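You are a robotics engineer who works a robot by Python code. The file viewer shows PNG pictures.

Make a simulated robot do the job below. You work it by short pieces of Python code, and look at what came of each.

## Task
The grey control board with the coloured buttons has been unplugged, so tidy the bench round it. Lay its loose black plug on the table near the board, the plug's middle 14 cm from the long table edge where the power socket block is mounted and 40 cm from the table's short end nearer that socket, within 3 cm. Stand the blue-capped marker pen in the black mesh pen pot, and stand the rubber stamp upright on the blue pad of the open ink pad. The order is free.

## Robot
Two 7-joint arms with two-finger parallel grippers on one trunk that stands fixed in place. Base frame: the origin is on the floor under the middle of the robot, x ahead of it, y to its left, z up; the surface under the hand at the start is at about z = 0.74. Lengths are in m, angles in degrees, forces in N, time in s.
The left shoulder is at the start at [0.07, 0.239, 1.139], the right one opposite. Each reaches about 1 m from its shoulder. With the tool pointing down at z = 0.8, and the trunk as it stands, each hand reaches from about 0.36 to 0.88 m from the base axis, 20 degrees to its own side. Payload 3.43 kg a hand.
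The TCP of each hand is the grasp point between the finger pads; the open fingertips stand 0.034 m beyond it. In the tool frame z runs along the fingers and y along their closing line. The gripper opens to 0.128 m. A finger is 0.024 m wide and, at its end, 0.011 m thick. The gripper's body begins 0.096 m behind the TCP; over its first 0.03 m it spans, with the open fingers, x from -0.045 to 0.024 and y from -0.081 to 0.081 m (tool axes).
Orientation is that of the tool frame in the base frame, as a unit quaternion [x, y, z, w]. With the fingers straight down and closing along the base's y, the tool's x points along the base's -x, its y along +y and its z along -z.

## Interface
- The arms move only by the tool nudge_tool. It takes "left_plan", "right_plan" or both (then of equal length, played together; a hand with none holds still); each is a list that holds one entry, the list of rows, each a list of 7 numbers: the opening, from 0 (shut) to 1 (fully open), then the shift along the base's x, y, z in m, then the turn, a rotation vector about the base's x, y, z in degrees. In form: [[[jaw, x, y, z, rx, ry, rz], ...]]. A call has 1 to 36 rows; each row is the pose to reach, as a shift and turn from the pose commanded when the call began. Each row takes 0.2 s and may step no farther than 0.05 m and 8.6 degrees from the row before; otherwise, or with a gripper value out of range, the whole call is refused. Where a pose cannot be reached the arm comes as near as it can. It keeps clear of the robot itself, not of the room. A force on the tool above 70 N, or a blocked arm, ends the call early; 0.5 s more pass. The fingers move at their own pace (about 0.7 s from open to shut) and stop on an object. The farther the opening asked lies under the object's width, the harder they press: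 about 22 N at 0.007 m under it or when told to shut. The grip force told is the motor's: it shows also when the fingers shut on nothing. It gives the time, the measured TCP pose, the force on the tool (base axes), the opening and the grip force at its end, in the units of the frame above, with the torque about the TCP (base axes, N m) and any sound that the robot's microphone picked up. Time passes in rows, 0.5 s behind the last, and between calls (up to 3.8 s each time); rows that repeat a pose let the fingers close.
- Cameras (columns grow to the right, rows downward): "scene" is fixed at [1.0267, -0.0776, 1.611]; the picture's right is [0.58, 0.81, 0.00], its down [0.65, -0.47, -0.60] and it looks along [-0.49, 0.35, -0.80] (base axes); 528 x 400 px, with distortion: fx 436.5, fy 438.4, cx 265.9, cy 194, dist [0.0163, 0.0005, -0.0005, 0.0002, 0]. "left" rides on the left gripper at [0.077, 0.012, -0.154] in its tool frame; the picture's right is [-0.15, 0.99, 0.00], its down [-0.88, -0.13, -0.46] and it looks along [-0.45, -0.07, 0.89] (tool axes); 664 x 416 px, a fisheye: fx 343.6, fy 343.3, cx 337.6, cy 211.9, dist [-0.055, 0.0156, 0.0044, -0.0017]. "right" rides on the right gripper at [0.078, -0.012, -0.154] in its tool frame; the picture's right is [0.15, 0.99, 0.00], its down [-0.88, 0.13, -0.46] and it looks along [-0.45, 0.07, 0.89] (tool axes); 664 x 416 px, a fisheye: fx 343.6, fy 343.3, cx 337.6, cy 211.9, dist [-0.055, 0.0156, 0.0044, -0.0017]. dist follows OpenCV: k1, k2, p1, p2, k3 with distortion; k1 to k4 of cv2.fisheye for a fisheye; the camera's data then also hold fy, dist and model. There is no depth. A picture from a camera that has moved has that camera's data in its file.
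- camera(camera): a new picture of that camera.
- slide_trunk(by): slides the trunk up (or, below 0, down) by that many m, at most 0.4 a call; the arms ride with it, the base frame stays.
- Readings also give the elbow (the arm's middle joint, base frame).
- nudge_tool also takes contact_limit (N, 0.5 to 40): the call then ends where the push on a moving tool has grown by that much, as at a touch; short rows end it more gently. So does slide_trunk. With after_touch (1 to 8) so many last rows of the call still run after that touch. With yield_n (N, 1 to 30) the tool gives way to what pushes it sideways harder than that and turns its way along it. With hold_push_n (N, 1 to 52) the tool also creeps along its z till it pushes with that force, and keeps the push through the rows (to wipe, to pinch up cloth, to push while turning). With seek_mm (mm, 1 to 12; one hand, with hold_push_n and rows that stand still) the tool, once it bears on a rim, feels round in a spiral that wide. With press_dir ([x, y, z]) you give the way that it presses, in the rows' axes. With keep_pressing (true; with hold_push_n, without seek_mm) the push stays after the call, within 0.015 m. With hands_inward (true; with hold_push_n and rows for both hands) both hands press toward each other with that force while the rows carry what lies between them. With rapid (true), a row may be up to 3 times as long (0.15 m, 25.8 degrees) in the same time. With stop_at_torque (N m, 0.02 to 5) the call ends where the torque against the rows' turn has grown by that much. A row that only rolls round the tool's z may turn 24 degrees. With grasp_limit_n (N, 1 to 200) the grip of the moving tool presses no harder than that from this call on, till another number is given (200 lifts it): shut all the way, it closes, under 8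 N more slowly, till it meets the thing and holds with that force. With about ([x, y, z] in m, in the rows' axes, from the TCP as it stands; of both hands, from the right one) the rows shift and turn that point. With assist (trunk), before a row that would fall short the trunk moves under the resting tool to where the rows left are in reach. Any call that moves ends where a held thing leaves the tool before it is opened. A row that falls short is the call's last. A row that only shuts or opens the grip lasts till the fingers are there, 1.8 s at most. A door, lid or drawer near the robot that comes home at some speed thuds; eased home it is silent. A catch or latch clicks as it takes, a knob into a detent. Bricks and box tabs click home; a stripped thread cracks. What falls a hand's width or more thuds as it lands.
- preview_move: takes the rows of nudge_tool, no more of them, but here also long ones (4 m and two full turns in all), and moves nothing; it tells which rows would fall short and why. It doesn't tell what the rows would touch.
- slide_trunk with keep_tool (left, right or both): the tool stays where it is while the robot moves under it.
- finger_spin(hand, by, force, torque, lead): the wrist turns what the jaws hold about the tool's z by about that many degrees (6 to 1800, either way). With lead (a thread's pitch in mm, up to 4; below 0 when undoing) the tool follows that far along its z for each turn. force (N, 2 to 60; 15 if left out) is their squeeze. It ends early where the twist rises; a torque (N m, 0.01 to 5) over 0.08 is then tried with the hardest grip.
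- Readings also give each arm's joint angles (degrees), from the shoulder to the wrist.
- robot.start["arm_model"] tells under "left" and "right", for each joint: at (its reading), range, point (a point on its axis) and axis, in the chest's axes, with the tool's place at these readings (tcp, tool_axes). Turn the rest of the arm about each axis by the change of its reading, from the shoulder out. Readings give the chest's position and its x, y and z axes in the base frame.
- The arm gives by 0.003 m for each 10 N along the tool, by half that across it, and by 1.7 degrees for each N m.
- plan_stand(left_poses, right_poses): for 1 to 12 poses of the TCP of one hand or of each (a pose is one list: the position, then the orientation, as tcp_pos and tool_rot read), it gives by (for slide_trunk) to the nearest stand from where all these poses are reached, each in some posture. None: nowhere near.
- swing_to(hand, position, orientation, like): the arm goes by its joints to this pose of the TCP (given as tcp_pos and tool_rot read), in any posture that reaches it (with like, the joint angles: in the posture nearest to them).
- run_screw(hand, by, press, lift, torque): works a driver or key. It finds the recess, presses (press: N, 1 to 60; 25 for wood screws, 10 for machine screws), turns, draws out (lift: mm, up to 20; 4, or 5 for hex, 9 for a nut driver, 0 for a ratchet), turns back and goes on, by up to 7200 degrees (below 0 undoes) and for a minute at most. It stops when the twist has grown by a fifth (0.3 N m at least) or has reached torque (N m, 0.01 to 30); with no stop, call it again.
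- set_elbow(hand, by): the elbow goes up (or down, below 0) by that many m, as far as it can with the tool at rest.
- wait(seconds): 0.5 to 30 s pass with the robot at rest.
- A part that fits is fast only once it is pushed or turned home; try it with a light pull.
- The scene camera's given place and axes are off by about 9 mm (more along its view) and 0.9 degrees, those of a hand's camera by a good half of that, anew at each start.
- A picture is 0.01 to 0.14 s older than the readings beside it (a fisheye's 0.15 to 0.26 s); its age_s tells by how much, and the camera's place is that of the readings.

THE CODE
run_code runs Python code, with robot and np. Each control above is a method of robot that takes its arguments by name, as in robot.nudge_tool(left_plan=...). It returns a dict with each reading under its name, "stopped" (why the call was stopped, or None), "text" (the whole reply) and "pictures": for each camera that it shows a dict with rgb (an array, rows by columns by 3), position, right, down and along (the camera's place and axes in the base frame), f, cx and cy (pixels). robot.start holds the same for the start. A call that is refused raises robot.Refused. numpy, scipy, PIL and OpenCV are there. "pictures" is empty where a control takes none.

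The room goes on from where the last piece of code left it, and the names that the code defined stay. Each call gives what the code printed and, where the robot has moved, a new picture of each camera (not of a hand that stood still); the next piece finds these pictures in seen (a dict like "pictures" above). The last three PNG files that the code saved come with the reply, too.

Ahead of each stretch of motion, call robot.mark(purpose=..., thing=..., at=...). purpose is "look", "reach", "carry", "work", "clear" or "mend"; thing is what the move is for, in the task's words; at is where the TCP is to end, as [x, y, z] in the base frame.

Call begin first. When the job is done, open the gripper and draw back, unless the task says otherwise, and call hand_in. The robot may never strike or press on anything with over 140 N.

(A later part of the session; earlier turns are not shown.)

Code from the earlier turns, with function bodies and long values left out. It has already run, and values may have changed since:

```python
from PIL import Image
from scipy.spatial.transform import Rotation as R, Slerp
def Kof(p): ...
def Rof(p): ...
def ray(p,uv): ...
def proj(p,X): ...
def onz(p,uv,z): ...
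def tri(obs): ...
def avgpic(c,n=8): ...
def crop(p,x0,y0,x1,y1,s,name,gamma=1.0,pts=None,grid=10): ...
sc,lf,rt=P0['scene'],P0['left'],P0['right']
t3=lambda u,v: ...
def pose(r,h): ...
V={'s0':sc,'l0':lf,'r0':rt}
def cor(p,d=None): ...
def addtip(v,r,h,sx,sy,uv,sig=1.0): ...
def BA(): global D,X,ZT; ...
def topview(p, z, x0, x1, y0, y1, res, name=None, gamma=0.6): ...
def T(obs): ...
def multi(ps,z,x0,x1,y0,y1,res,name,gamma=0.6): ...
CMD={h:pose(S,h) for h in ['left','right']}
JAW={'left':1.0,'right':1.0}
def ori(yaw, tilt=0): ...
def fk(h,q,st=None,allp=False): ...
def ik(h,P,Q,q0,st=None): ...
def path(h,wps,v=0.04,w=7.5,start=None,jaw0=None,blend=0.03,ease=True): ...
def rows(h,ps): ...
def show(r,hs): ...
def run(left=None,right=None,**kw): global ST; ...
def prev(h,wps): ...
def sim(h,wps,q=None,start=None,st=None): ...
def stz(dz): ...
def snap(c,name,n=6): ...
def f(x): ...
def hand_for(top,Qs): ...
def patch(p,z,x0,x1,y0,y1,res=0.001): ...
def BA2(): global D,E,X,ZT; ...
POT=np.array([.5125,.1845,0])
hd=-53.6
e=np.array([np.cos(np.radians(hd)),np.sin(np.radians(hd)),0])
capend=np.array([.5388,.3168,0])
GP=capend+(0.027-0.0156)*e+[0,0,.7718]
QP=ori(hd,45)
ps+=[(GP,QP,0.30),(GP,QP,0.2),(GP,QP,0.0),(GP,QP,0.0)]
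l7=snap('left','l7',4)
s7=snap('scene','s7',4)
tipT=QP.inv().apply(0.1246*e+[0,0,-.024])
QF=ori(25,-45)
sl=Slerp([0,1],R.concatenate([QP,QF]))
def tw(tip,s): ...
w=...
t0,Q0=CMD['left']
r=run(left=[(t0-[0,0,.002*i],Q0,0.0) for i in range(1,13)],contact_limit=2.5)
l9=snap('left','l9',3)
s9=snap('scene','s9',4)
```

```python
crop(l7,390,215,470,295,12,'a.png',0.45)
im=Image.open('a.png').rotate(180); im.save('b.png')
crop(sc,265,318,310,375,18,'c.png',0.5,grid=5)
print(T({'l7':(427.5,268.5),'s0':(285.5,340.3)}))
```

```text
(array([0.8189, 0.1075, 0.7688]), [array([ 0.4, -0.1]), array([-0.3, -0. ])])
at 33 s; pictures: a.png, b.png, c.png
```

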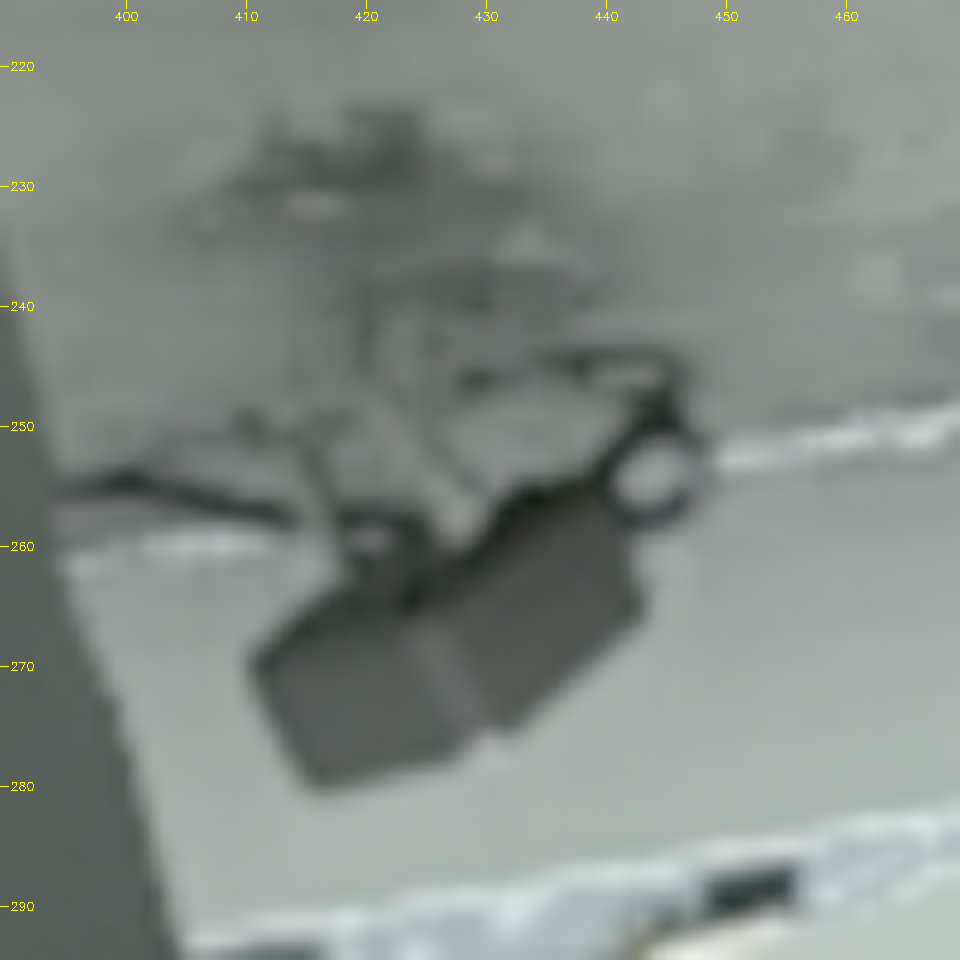

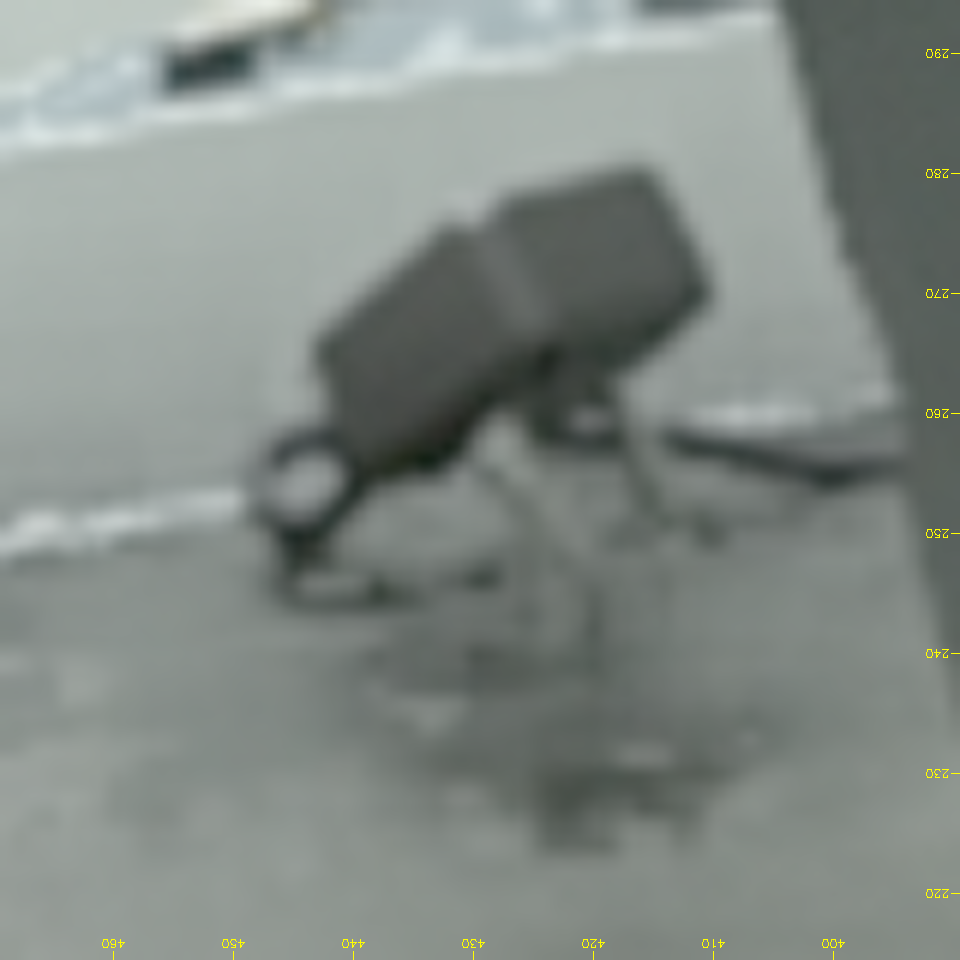

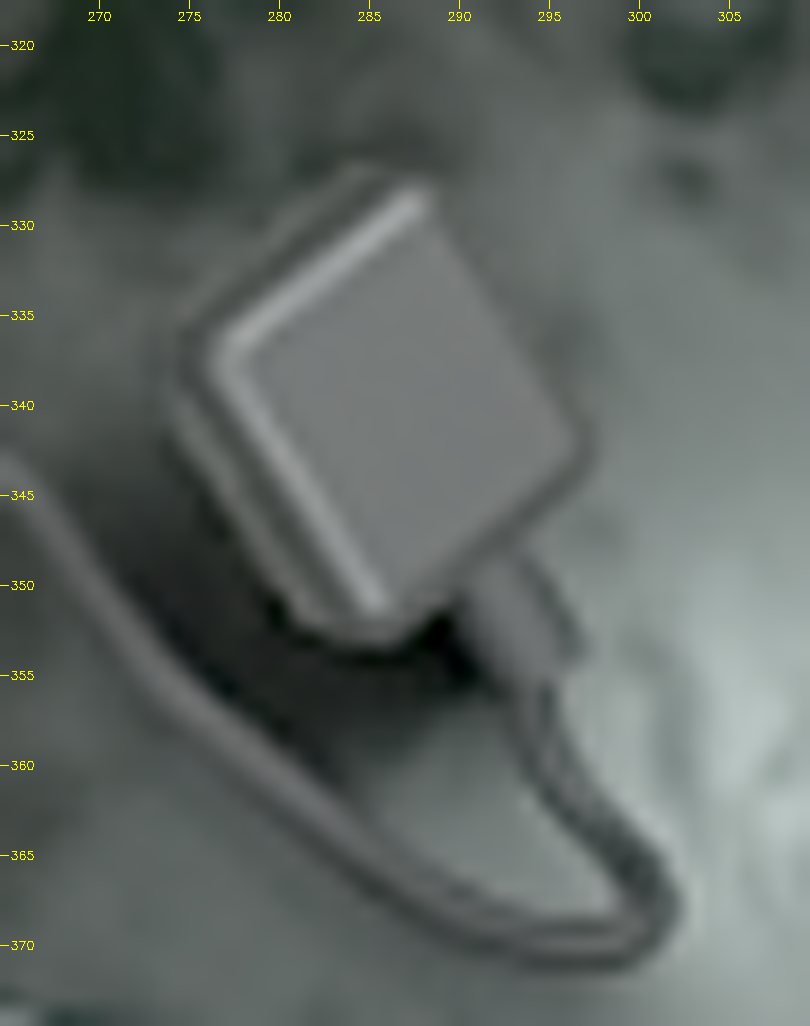

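```python
t0,Q0=CMD['left']; Q0=QF
back=t0-Q0.apply([0,0,.07])
robot.mark(purpose='clear',thing='blue-capped marker pen',at=back.tolist())
ps=[(t0,Q0,0.17),(t0,Q0,0.22),(t0,Q0,0.28),(t0,Q0,0.28)]+path('left',[(back,Q0,0.28,0.022)],jaw0=0.28)
r=run(left=ps)
PLUG=np.array([.8189,.1075,.7688]); QG=ori(0,10)
GG=PLUG-QG.apply([0,0,.016]); pre=GG-QG.apply([0,0,.075])
robot.mark(purpose='reach',thing='black plug',at=GG.tolist())
pl=path('left',[([.70,.17,.925],ori(12,-15),0.4),(pre,QG,0.5)])
pr=path('right',[(CMD['right'][0]+[-.03,-.16,0],None,None,0.03)])
a=prev('left',[(p,q) for p,q,j in pl]+[(GG,QG)]); b=prev('right',[pr[-1][:2]])
if 'every row' in a['text'] and 'every row' in b['text']:
    r=run(left=pl,right=pr)
    l10=snap('left','l10',5); s10=snap('scene','s10',5)
    crop(l10,200,40,480,300,4,'a.png',0.5,grid=20); crop(s10,190,140,310,255,7,'b.png',0.6)
    multi([sc,l10],0.777,0.76,0.89,0.03,0.15,0.0002,'c.png',0.5)
```

```text
t 35.8 stopped None chest [0.0056, -0.0003, 1.1379]
left {'tcp_pos': [0.5764, 0.2171, 0.9203], 'tool_rot': [-0.202, 0.902, -0.084, -0.372], 'contact_force': [0.0, 0.5, -0.1], 'torque': [-0.03, 0.02, -0.01], 'grip_width': 0.0358, 'grasp_force': 0.0, 'joint angles': [85.5, 35.9, -89.2, 73.3, 127.7, -106.5, 67.7], 'elbow': [0.4356, 0.463, 1.1127]}
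["left joints allow a turn about the tool's z of: [240.0, -130.0]"]
every row is in reach
every row is in reach
t 39.0 stopped None chest [0.0057, 0.0002, 1.1384]
left {'tcp_pos': [0.8062, 0.1094, 0.8596], 'tool_rot': [-0.002, 0.996, 0.0, 0.088], 'contact_force': [0.8, -0.4, -0.3], 'torque': [-0.03, 0.0, 0.03], 'grip_width': 0.0627, 'grasp_force': 0.1, 'joint angles': [89.5, 14.4, -97.1, 57.8, 86.1, -76.3, 44.9], 'elbow': [0.4934, 0.3151, 1.1292]}
right {'tcp_pos': [0.6875, -0.2462, 1.0846], 'tool_rot': [0.0, 1.0, 0.0, -0.001], 'contact_force': [-0.4, -0.3, 0.3], 'torque': [0.0, -0.01, 0.04], 'grip_width': 0.1279, 'grasp_force': 0.0, 'joint angles': [105.7, 34.4, -87.9, 78.2, -79.5, 103.2, -134.7], 'elbow': [0.4268, -0.4518, 1.241]}
["left joints allow a turn about the tool's z of: [210.0, -130.0]", "right joints allow a turn about the tool's z of: [310.0, -30.0]"]
at 39 s; pictures: scene, right, left, a.png, b.png, c.png
```

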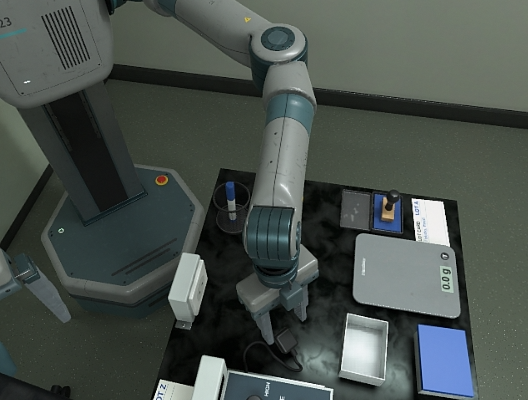

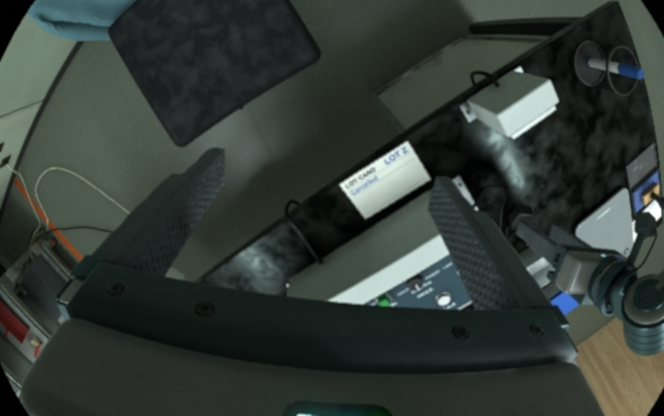

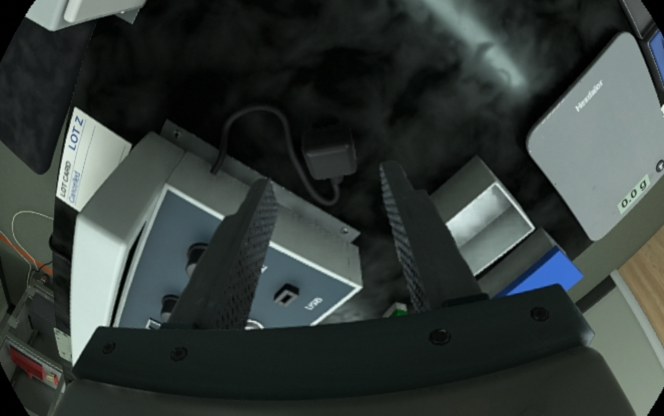

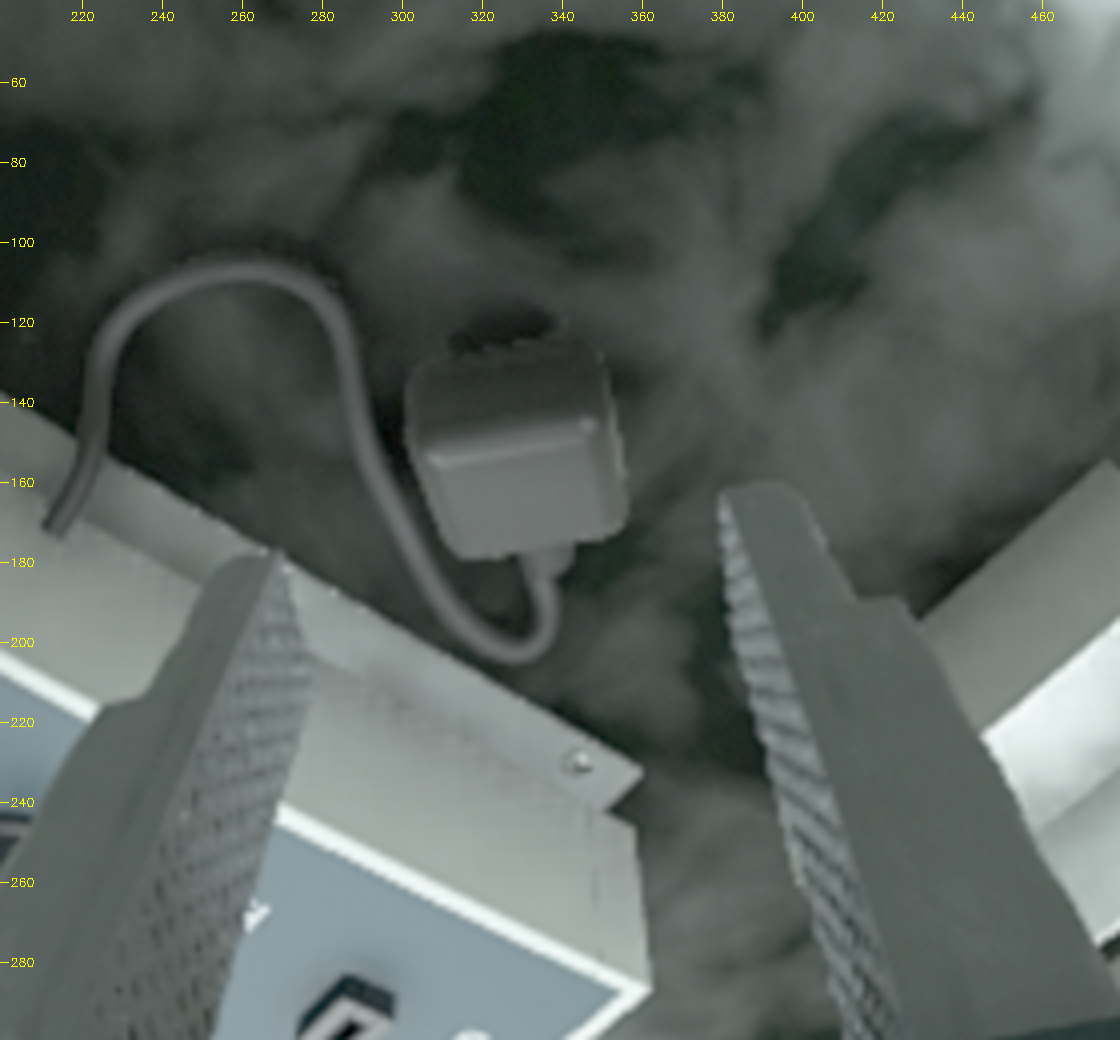

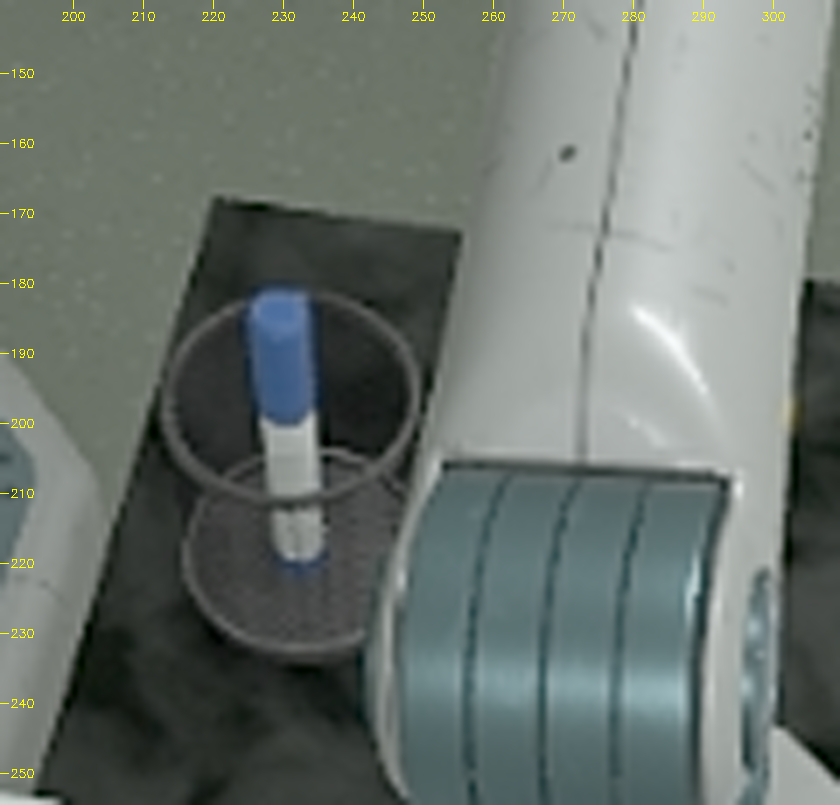

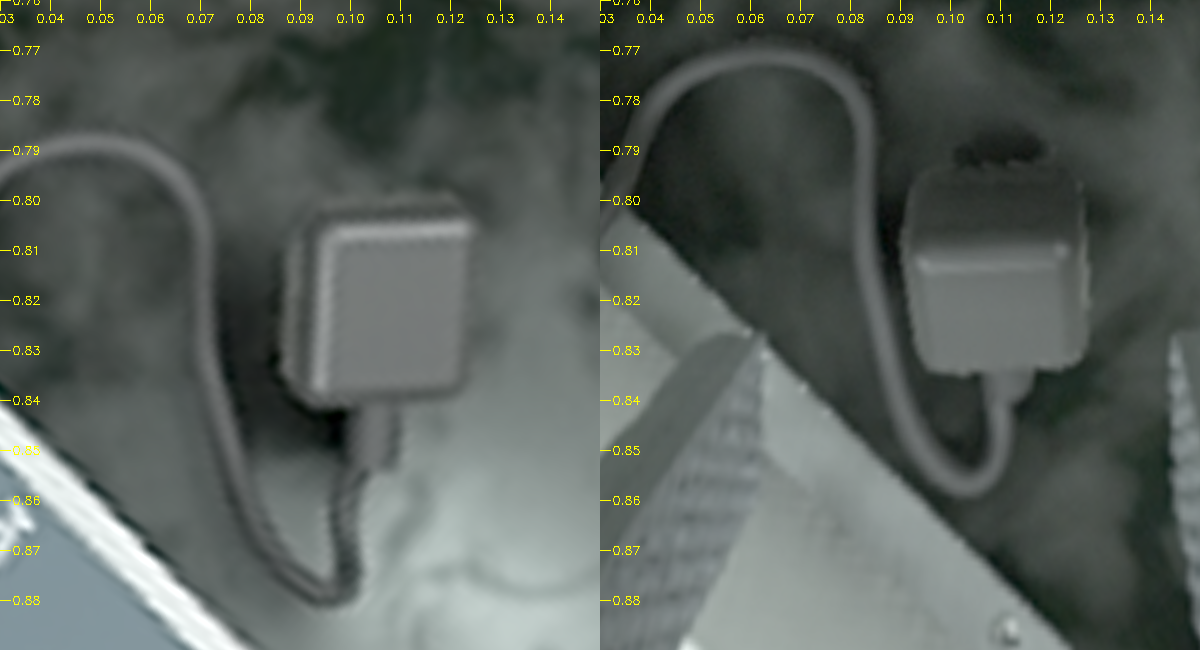

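```python
PLUG=np.array([.8185,.1082,.7688]); GG=PLUG-QG.apply([0,0,.016])
ps=path('left',[(GG-QG.apply([0,0,.02]),None,0.45,0.022),(GG,None,0.45,0.012)])
ps+=[(GG,QG,0.42),(GG,QG,0.32),(GG,QG,0.18),(GG,QG,0.18)]
r=run(left=ps)
l11=snap('left','l11',5); s11=snap('scene','s11',5)
crop(l11,180,60,440,300,4,'a.png',0.5,grid=20); crop(s11,225,290,325,385,10,'b.png',0.5)
```

```text
t 42.0 stopped None chest [0.0058, 0.0, 1.1384]
left {'tcp_pos': [0.8162, 0.1089, 0.786], 'tool_rot': [-0.001, 0.996, 0.001, 0.087], 'contact_force': [-0.1, 0.2, 0.6], 'mean force': [0.25, -0.29, 0.51], 'torque': [0.03, -0.04, -0.01], 'grip_width': 0.0353, 'grasp_force': 22.2, 'joint angles': [83.1, 11.3, -96.7, 49.8, 83.2, -71.7, 40.8], 'elbow': [0.4918, 0.2892, 1.0849]}
["left joints allow a turn about the tool's z of: [210.0, -130.0]"]
at 42 s; pictures: scene, left, a.png, b.png
```

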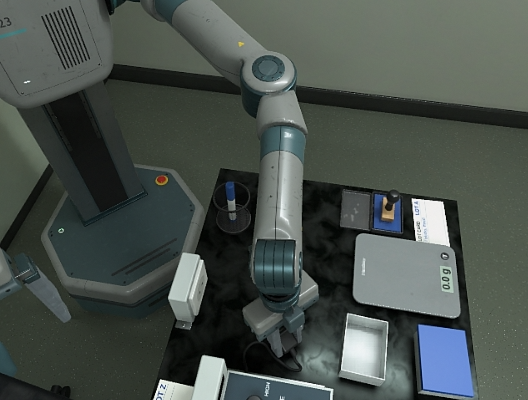

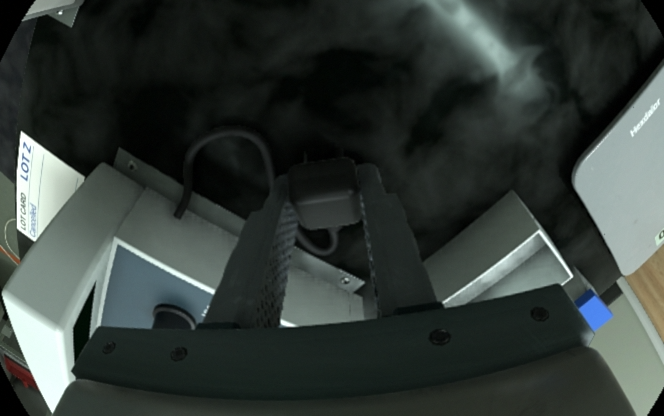

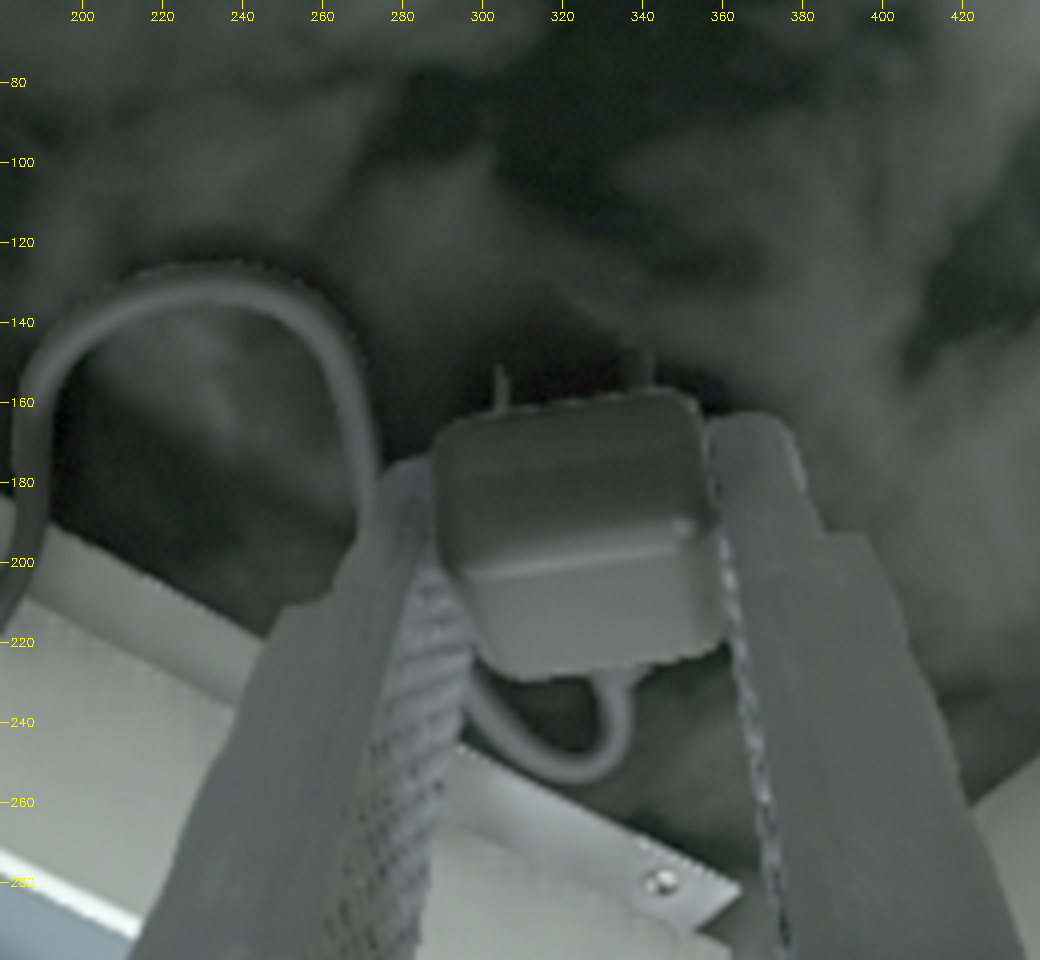

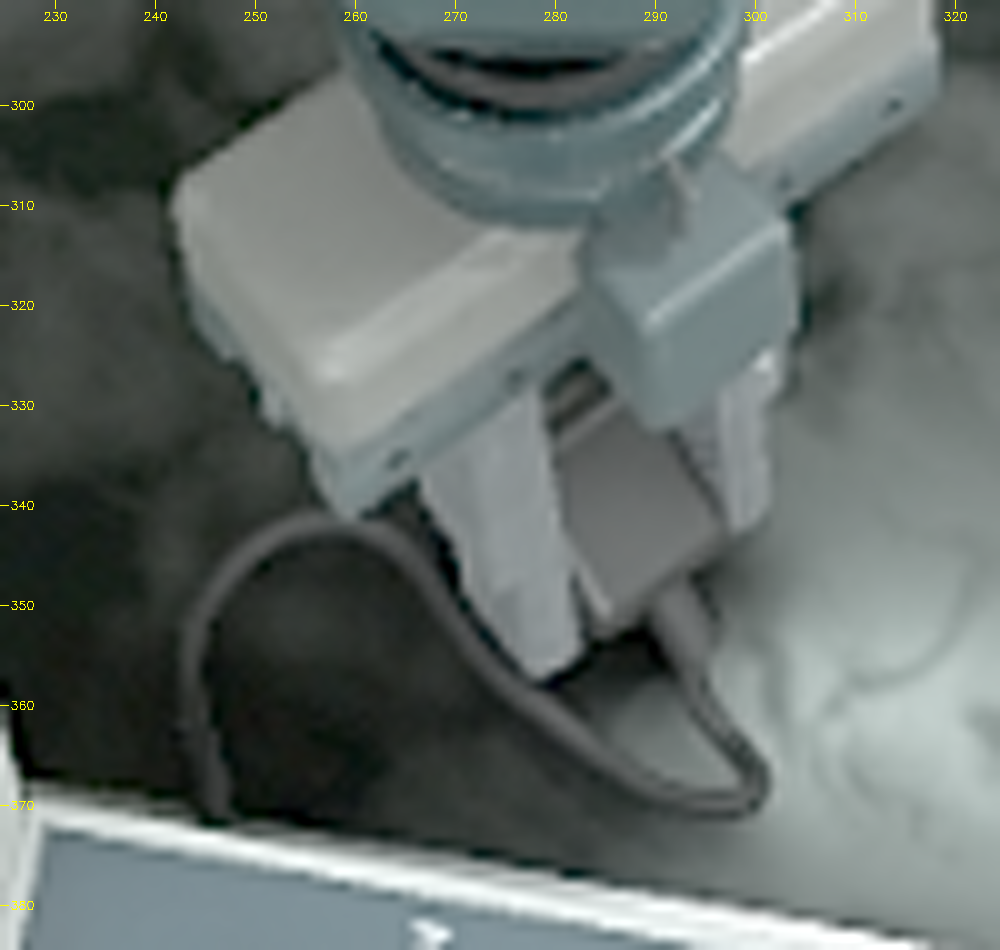

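```python
A=X['cornerA'][:2]; vv=X['cornerB'][:2]-A; vv/=np.linalg.norm(vv); uu=np.array([vv[1],-vv[0]])
TARGET=A+0.40*uu+0.14*vv; print(TARGET)
def pw(xy,dz,yaw,v=0.02): Q=ori(yaw,10); return (np.r_[xy,PLUG[2]+dz]-Q.apply([0,0,.016]),Q,None,v)
w=[pw(PLUG[:2],.018,0,.012),pw([.778,.112],.024,18),pw([.748,.088],.022,38),pw(TARGET,.014,50),pw(TARGET,.007,50,.008)]
a=prev('left',[x[:2] for x in w]+[pw(TARGET,-.003,50)[:2]])
if 'every row' in a['text']:
    robot.mark(purpose='carry',thing='black plug',at=pw(TARGET,0,50)[0].tolist())
    r=run(left=path('left',w,w=6))
    if not r['stopped']:
        t0,Q0=CMD['left']
        r=run(left=[(t0-[0,0,.002*i],Q0,JAW['left']) for i in range(1,7)],contact_limit=2.5)
    l12=snap('left','l12',5); s12=snap('scene','s12',5); r12=snap('right','r12',5)
    crop(l12,180,60,480,330,4,'a.png',0.5,grid=20); crop(s12,195,270,325,385,8,'b.png',0.5); crop(r12,440,120,570,250,7,'c.png',0.5)
```

```text
[0.7382 0.0599]
every row is in reach
t 45.0 stopped None chest [0.0059, -0.0001, 1.1378]
left {'tcp_pos': [0.7375, 0.0595, 0.7912], 'tool_rot': [-0.42, 0.903, 0.037, 0.079], 'contact_force': [-0.1, 1.9, -0.6], 'torque': [0.07, -0.01, -0.01], 'grip_width': 0.0352, 'grasp_force': 22.2, 'joint angles': [84.8, 10.4, -99.5, 66.3, 79.4, -81.2, 108.1], 'elbow': [0.4972, 0.2838, 1.093]}
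["left joints allow a turn about the tool's z of: [280.0, -60.0]"]
t 46.5 stopped stopped in row 5 (left hand): the force on the tool changed by as much as was asked; the commanded pose now lies on the row's line, as far along as the tool got chest [0.0048, -0.0, 1.1357]
left {'tcp_pos': [0.7368, 0.0587, 0.7861], 'tool_rot': [-0.421, 0.903, 0.038, 0.078], 'contact_force': [-0.2, 1.0, 0.5], 'torque': [0.09, 0.01, 0.01], 'grip_width': 0.0352, 'grasp_force': 22.2, 'joint angles': [85.2, 10.0, -100.9, 65.8, 80.6, -80.2, 108.0], 'elbow': [0.4938, 0.2817, 1.0965]}
["left joints allow a turn about the tool's z of: [280.0, -60.0]", "stopped in row 5 (left hand): the force on the tool changed by as much as was asked; the commanded pose now lies on the row's line, as far along as the tool got"]
at 46 s; pictures: scene, left, a.png, b.png, c.png
```

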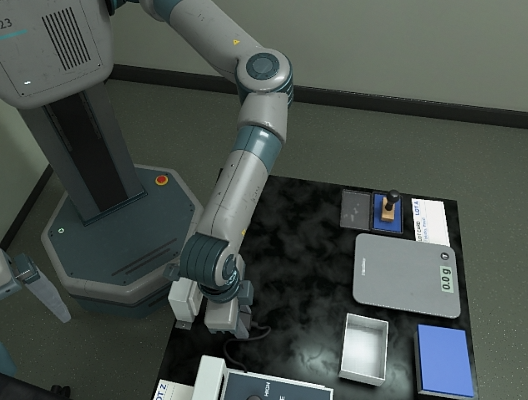

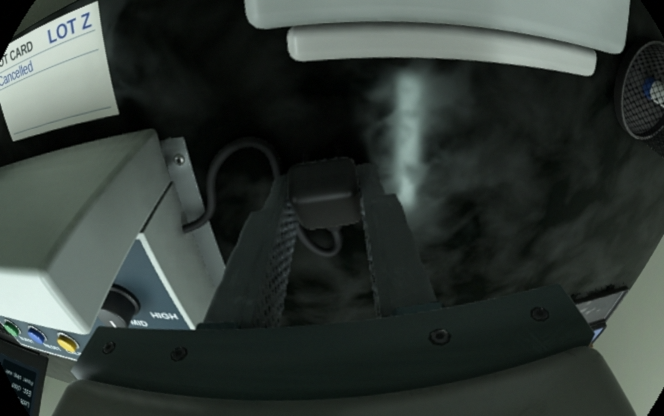

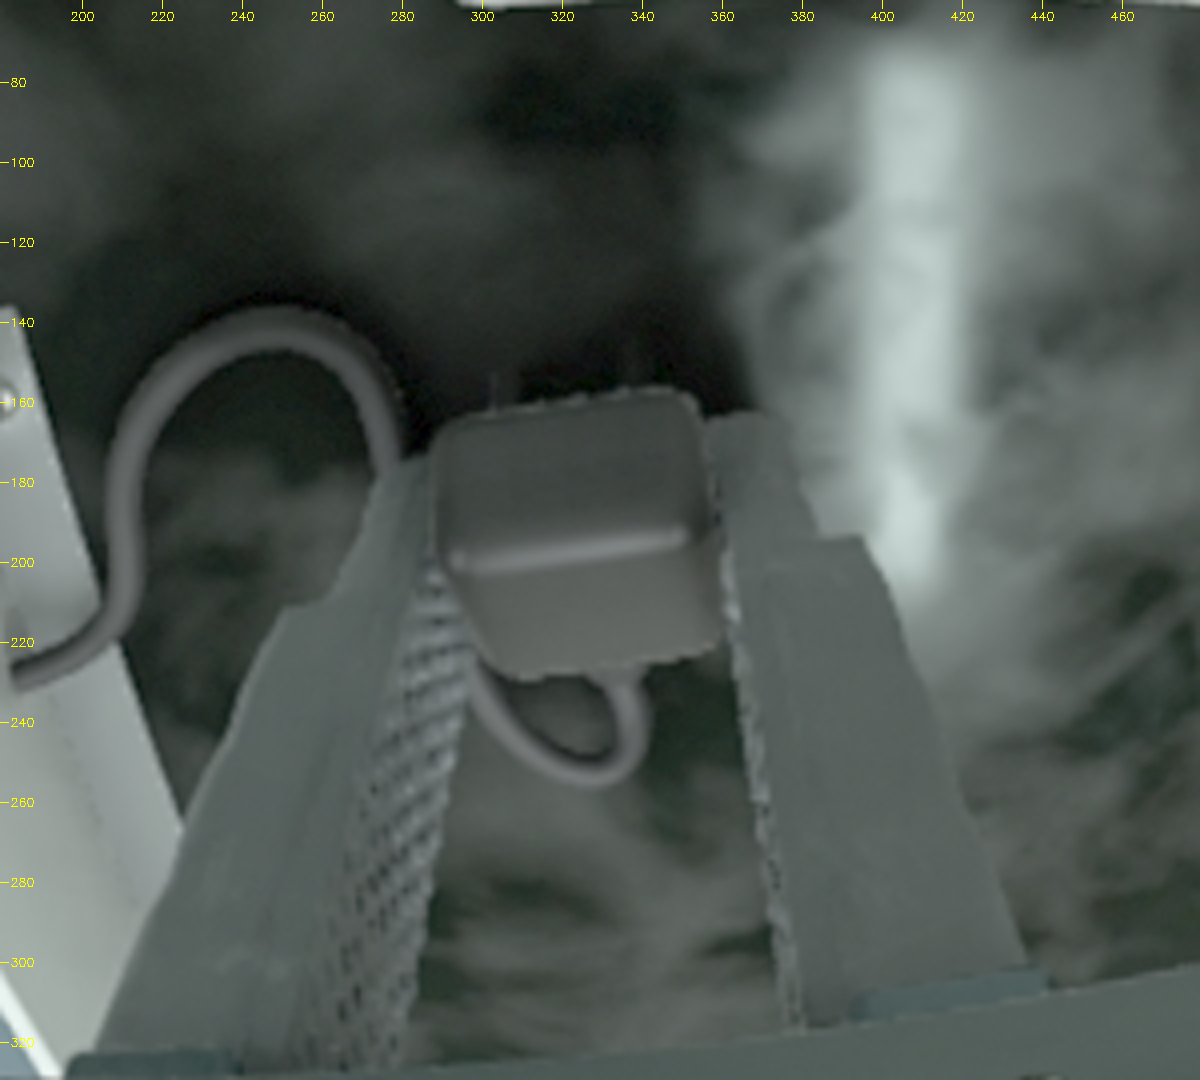

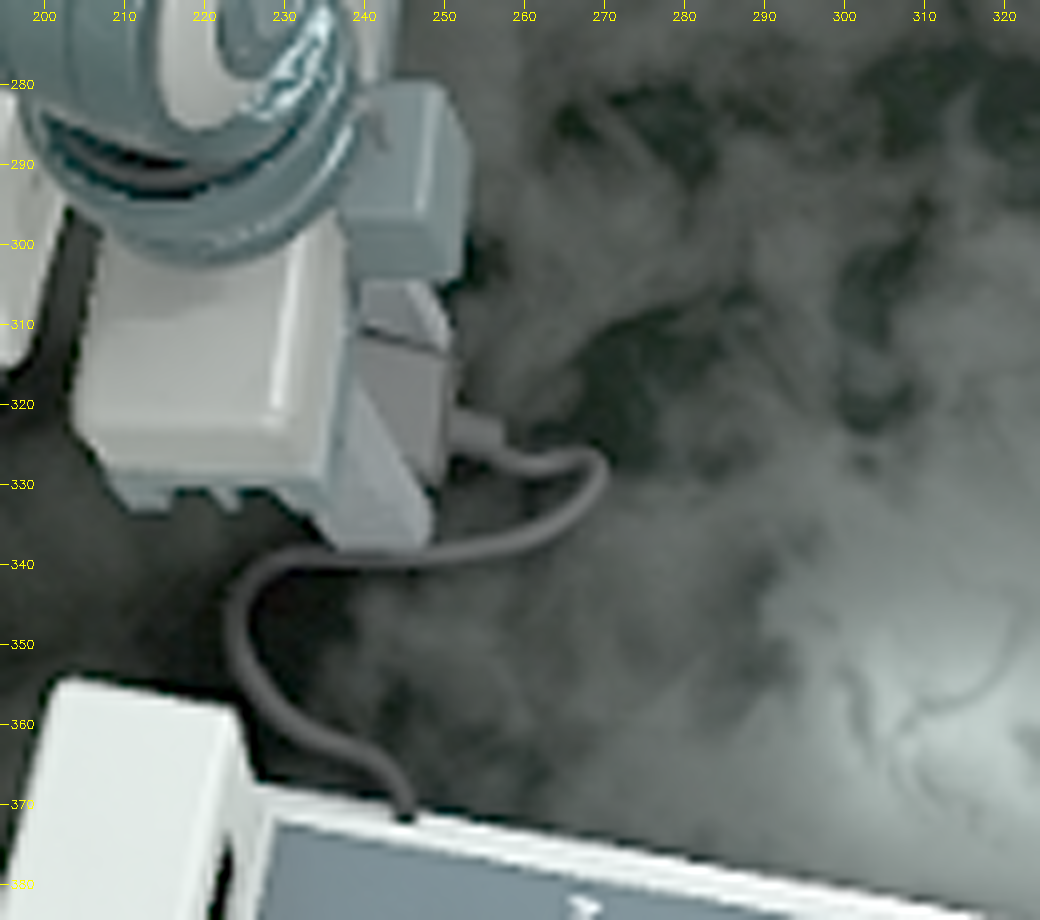

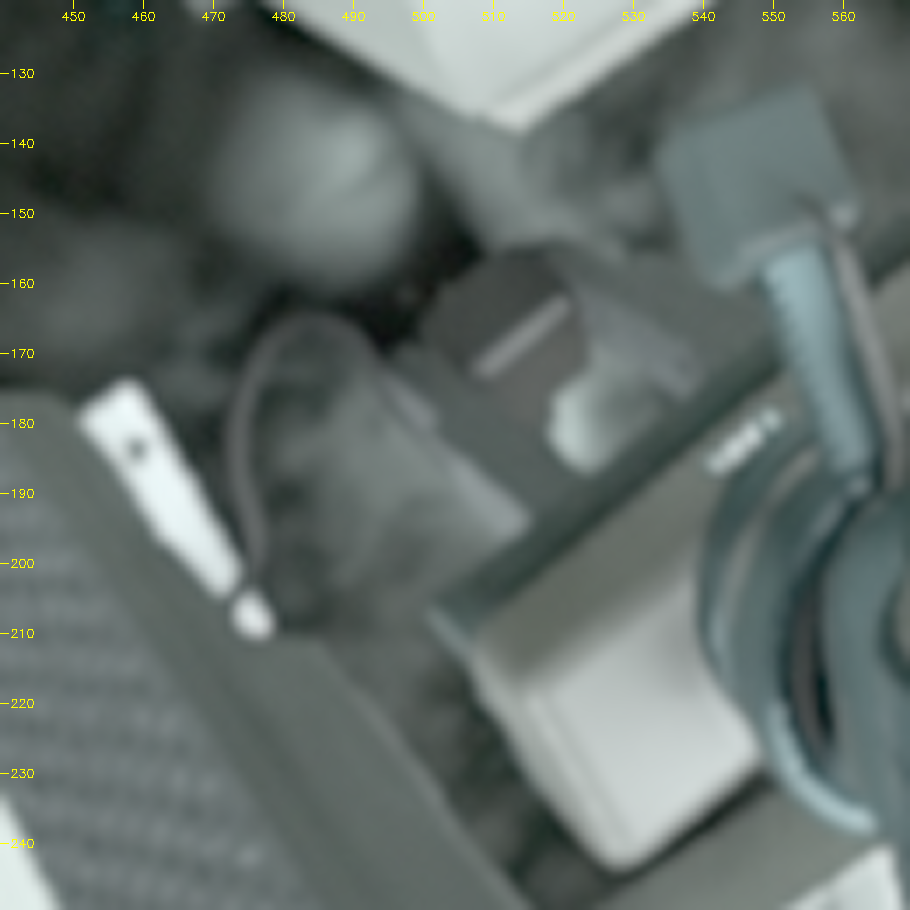

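```python
r=robot.wait(seconds=1.0); print(r['text'])
```

```text
time_s: 47.5
left_tcp_pos: [0.7371, 0.059, 0.7861]
left_tool_rot: [-0.421, 0.903, 0.038, 0.078]
left_contact_force: [0.2, 1.3, 0.1]
left_mean force: [0.11, 1.22, 0.25]
left_torque: [0.06, 0.02, 0.06]
left_grip_width: 0.0352
left_grasp_force: 21.9
left_joint angles: [85.2, 10.0, -100.9, 65.7, 80.6, -80.2, 107.9]
left_elbow: [0.4954, 0.2822, 1.0969]
right_tcp_pos: [0.6877, -0.246, 1.0849]
right_tool_rot: [0.0, 1.0, 0.0, -0.001]
right_contact_force: [-0.5, 0.9, 0.3]
right_mean force: [0.02, 0.11, 0.05]
right_torque: [0.02, -0.01, 0.02]
right_grip_width: 0.1279
right_grasp_force: 0.1
right_joint angles: [105.9, 34.2, -87.9, 78.0, -79.4, 103.4, -134.7]
right_elbow: [0.4256, -0.4532, 1.2423]
trunk travel left (down, up): [-0.62, 0.32]
chest position: [0.0047, 0.0001, 1.1358]
chest axes: [[1.0, 0.0, -0.005], [0.0, 1.0, 0.0007], [0.005, -0.0007, 1.0]]
at 47 s; pictures: scene
```

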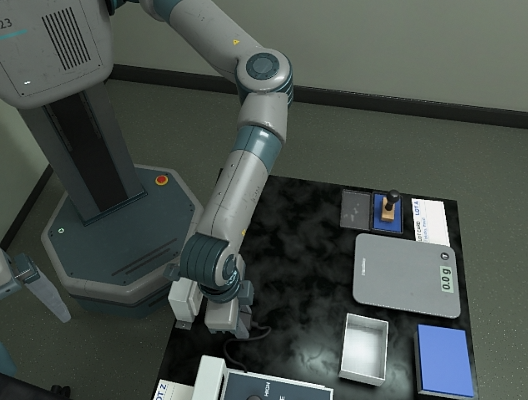

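```python
CMD['left']=(np.r_[t0[:2],0.7855],Q0)
t0,Q0=CMD['left']
robot.mark(purpose='clear',thing='black plug',at=(t0+[-.02,.03,.15]).tolist())
r=run(left=[(t0,Q0,j) for j in (0.27,0.31,0.36,0.42,0.42)])
l13=snap('left','l13',5); s13=snap('scene','s13',5)
crop(l13,180,60,480,330,4,'a.png',0.5,grid=20); crop(s13,195,270,325,385,8,'b.png',0.5)
```

```text
t 48.8 stopped None chest [0.0048, -0.0, 1.1358]
left {'tcp_pos': [0.7369, 0.0591, 0.786], 'tool_rot': [-0.421, 0.903, 0.036, 0.08], 'contact_force': [-0.1, -0.2, 0.2], 'mean force': [-0.25, 0.27, 0.13], 'torque': [0.0, 0.01, -0.03], 'grip_width': 0.0539, 'grasp_force': 0.1, 'joint angles': [85.2, 10.2, -100.9, 66.0, 80.4, -80.1, 108.2], 'elbow': [0.4944, 0.2832, 1.0939]}
["left joints allow a turn about the tool's z of: [280.0, -60.0]"]
at 49 s; pictures: scene, left, a.png, b.png
```

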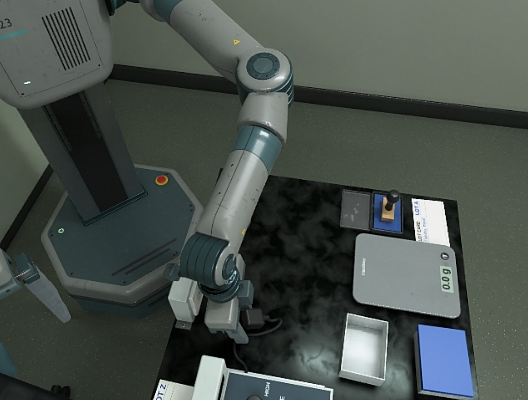

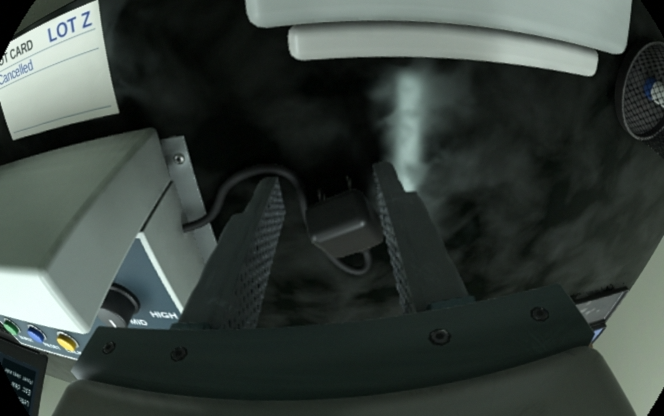

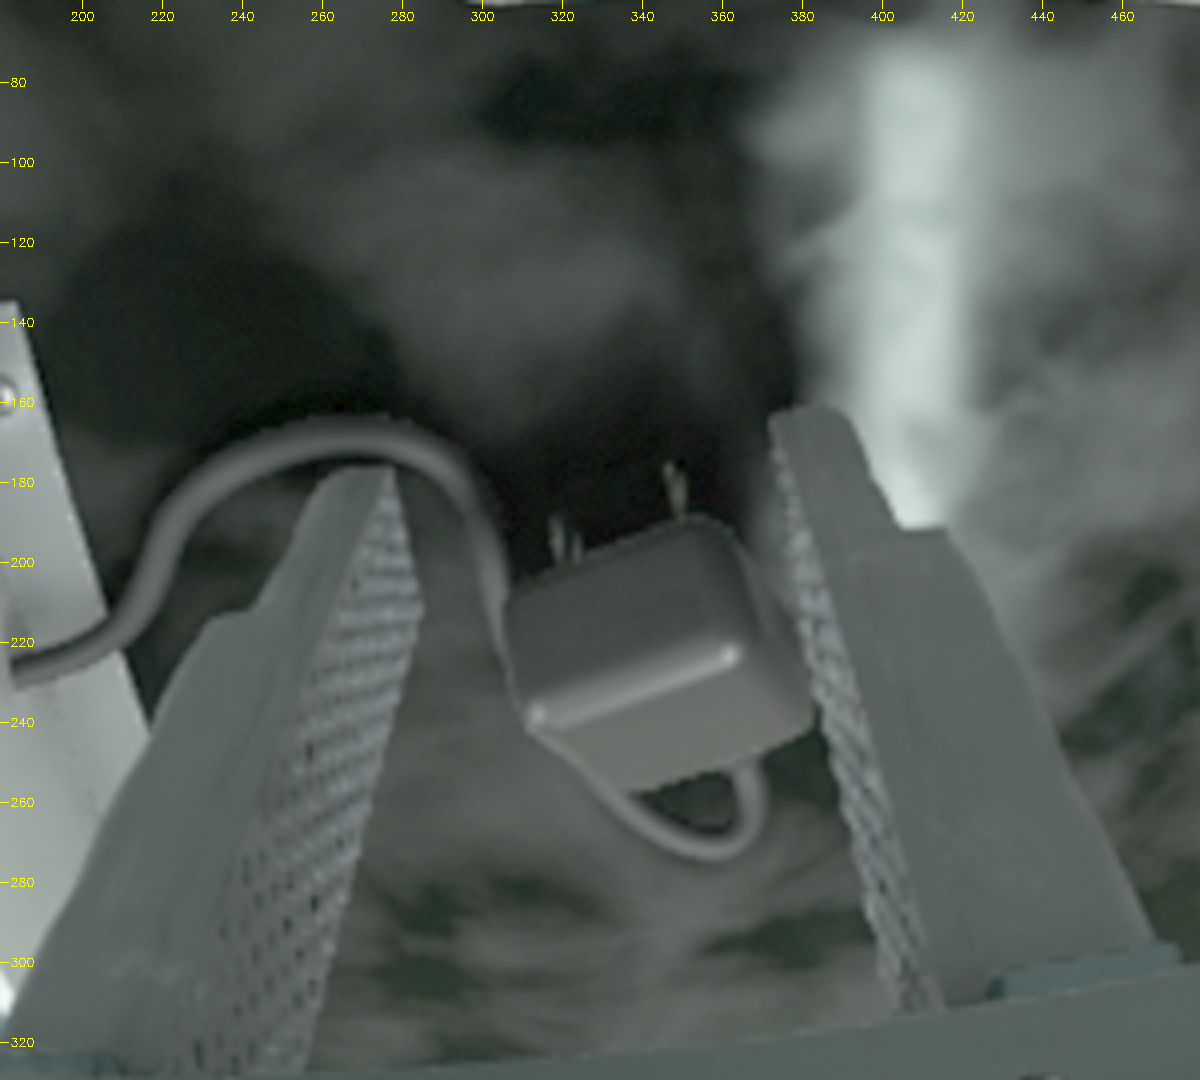

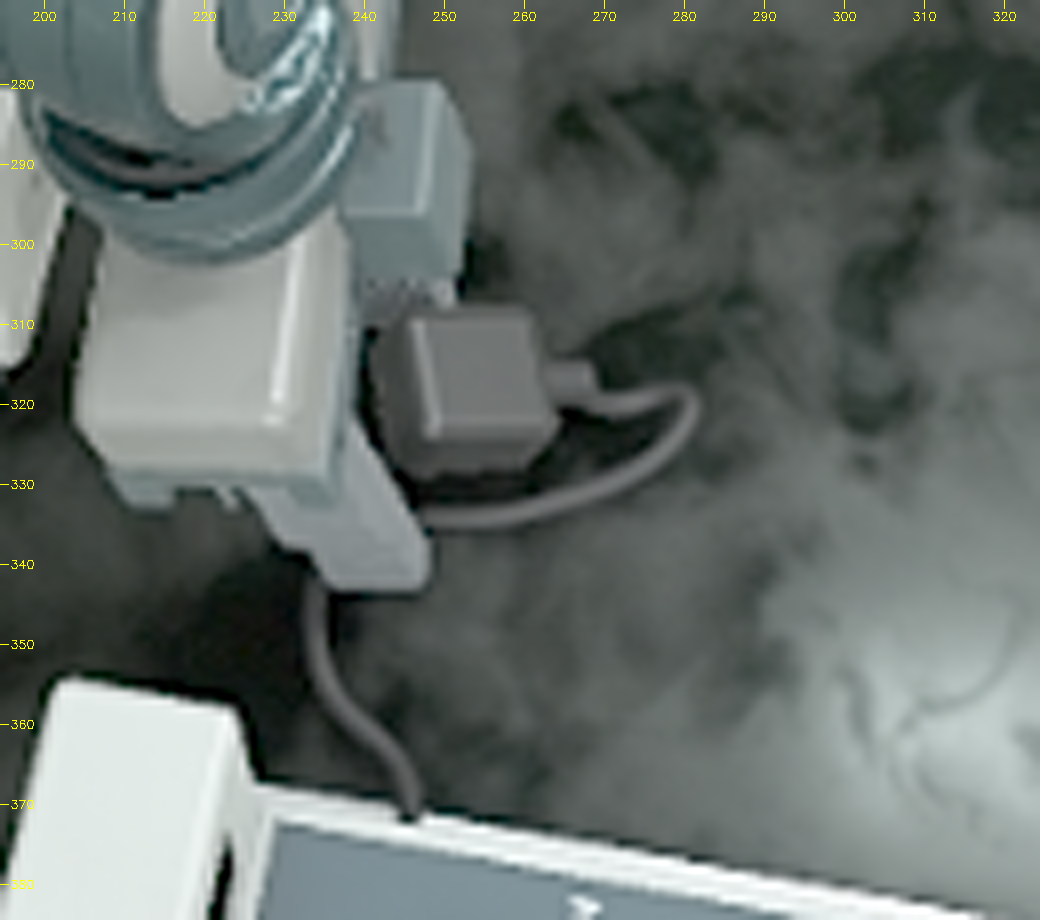

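```python
def uvt(p): return np.array([(p[:2]-A)@uu,(p[:2]-A)@vv])
a1=T({'l10':(308.5,154.5),'s0':(277,337.3)})[0]; a2=T({'l10':(346.5,145.8),'s0':(287.8,328.3)})[0]
b1=T({'l13':(314,238),'s13':(248.3,323.3)}); b2=T({'l13':(362,223),'s13':(246.5,309.3)}); print(a1,a2,b1,b2)
b1,b2=b1[0],b2[0]
yaw=lambda p,q: np.degrees(np.arctan2(-(q-p)[0],(q-p)[1]))
print(yaw(a1,a2),yaw(b1,b2)); off=PLUG-(a1+a2)/2
cur=(b1+b2)/2+R.from_euler('z',yaw(b1,b2)-yaw(a1,a2),degrees=True).apply(off); print(off,cur,uvt(cur))
print('exit',T({'l10':(212.5,172.5),'l11':(177.5,216),'l12':(183,229.5)}))
c0=[(212.5,172.5),(219,162),(223,150),(224,137),(227,126),(235,116),(246,110),(260,107),(272,110),(282,118),(286,130),(288,143),(293,159),(301,176),(309,191),(317,199.5),(327,203),(334,199),(337,191),(335,183)]
print(onz(cor(l10),c0,0.7415))
multi([V['l10'],V['l12'],V['l13']],0.7415,0.70,0.90,-0.04,0.15,0.00031,'a.png',0.5)
multi([V['s0'],V['s12'],V['s13']],0.7415,0.70,0.90,-0.04,0.15,0.00031,'b.png',0.5)
```

```text
[0.8092 0.0951 0.7839] [0.8069 0.1221 0.7833] (array([0.7547, 0.0655, 0.7842]), [array([-0.8, -0.4]), array([ 0.1, -0.2])]) (array([0.7299, 0.0776, 0.7852]), [array([0.2, 0.1]), array([-0.,  0.])])
4.670493068662261 63.974231120303365
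[ 0.0105 -0.0004 -0.0148] [0.748  0.0803 0.7699] [0.3925 0.1613]
exit (array([0.8251, 0.0099, 0.7575]), [array([-0.2,  0.3]), array([-0.2,  0.9]), array([ 1. , -0.8])])
[[0.8331 0.0025 0.7415]
 [0.8241 0.0119 0.7415]
 [0.8136 0.019  0.7415]
 [0.802  0.0234 0.7415]
 [0.7929 0.0287 0.7415]
 [0.7858 0.0377 0.7415]
 [0.7826 0.0479 0.7415]
 [0.7824 0.0596 0.7415]
 [0.7868 0.0685 0.7415]
 [0.7949 0.0749 0.7415]
 [0.8058 0.076  0.7415]
 [0.8175 0.0753 0.7415]
 [0.8328 0.0765 0.7415]
 [0.8502 0.0801 0.7415]
 [0.8665 0.0842 0.7415]
 [0.8766 0.0896 0.7415]
 [0.8818 0.0979 0.7415]
 [0.8784 0.1048 0.7415]
 [0.8703 0.1086 0.7415]
 [0.8618 0.1079 0.7415]]
at 49 s; pictures: a.png, b.png
```

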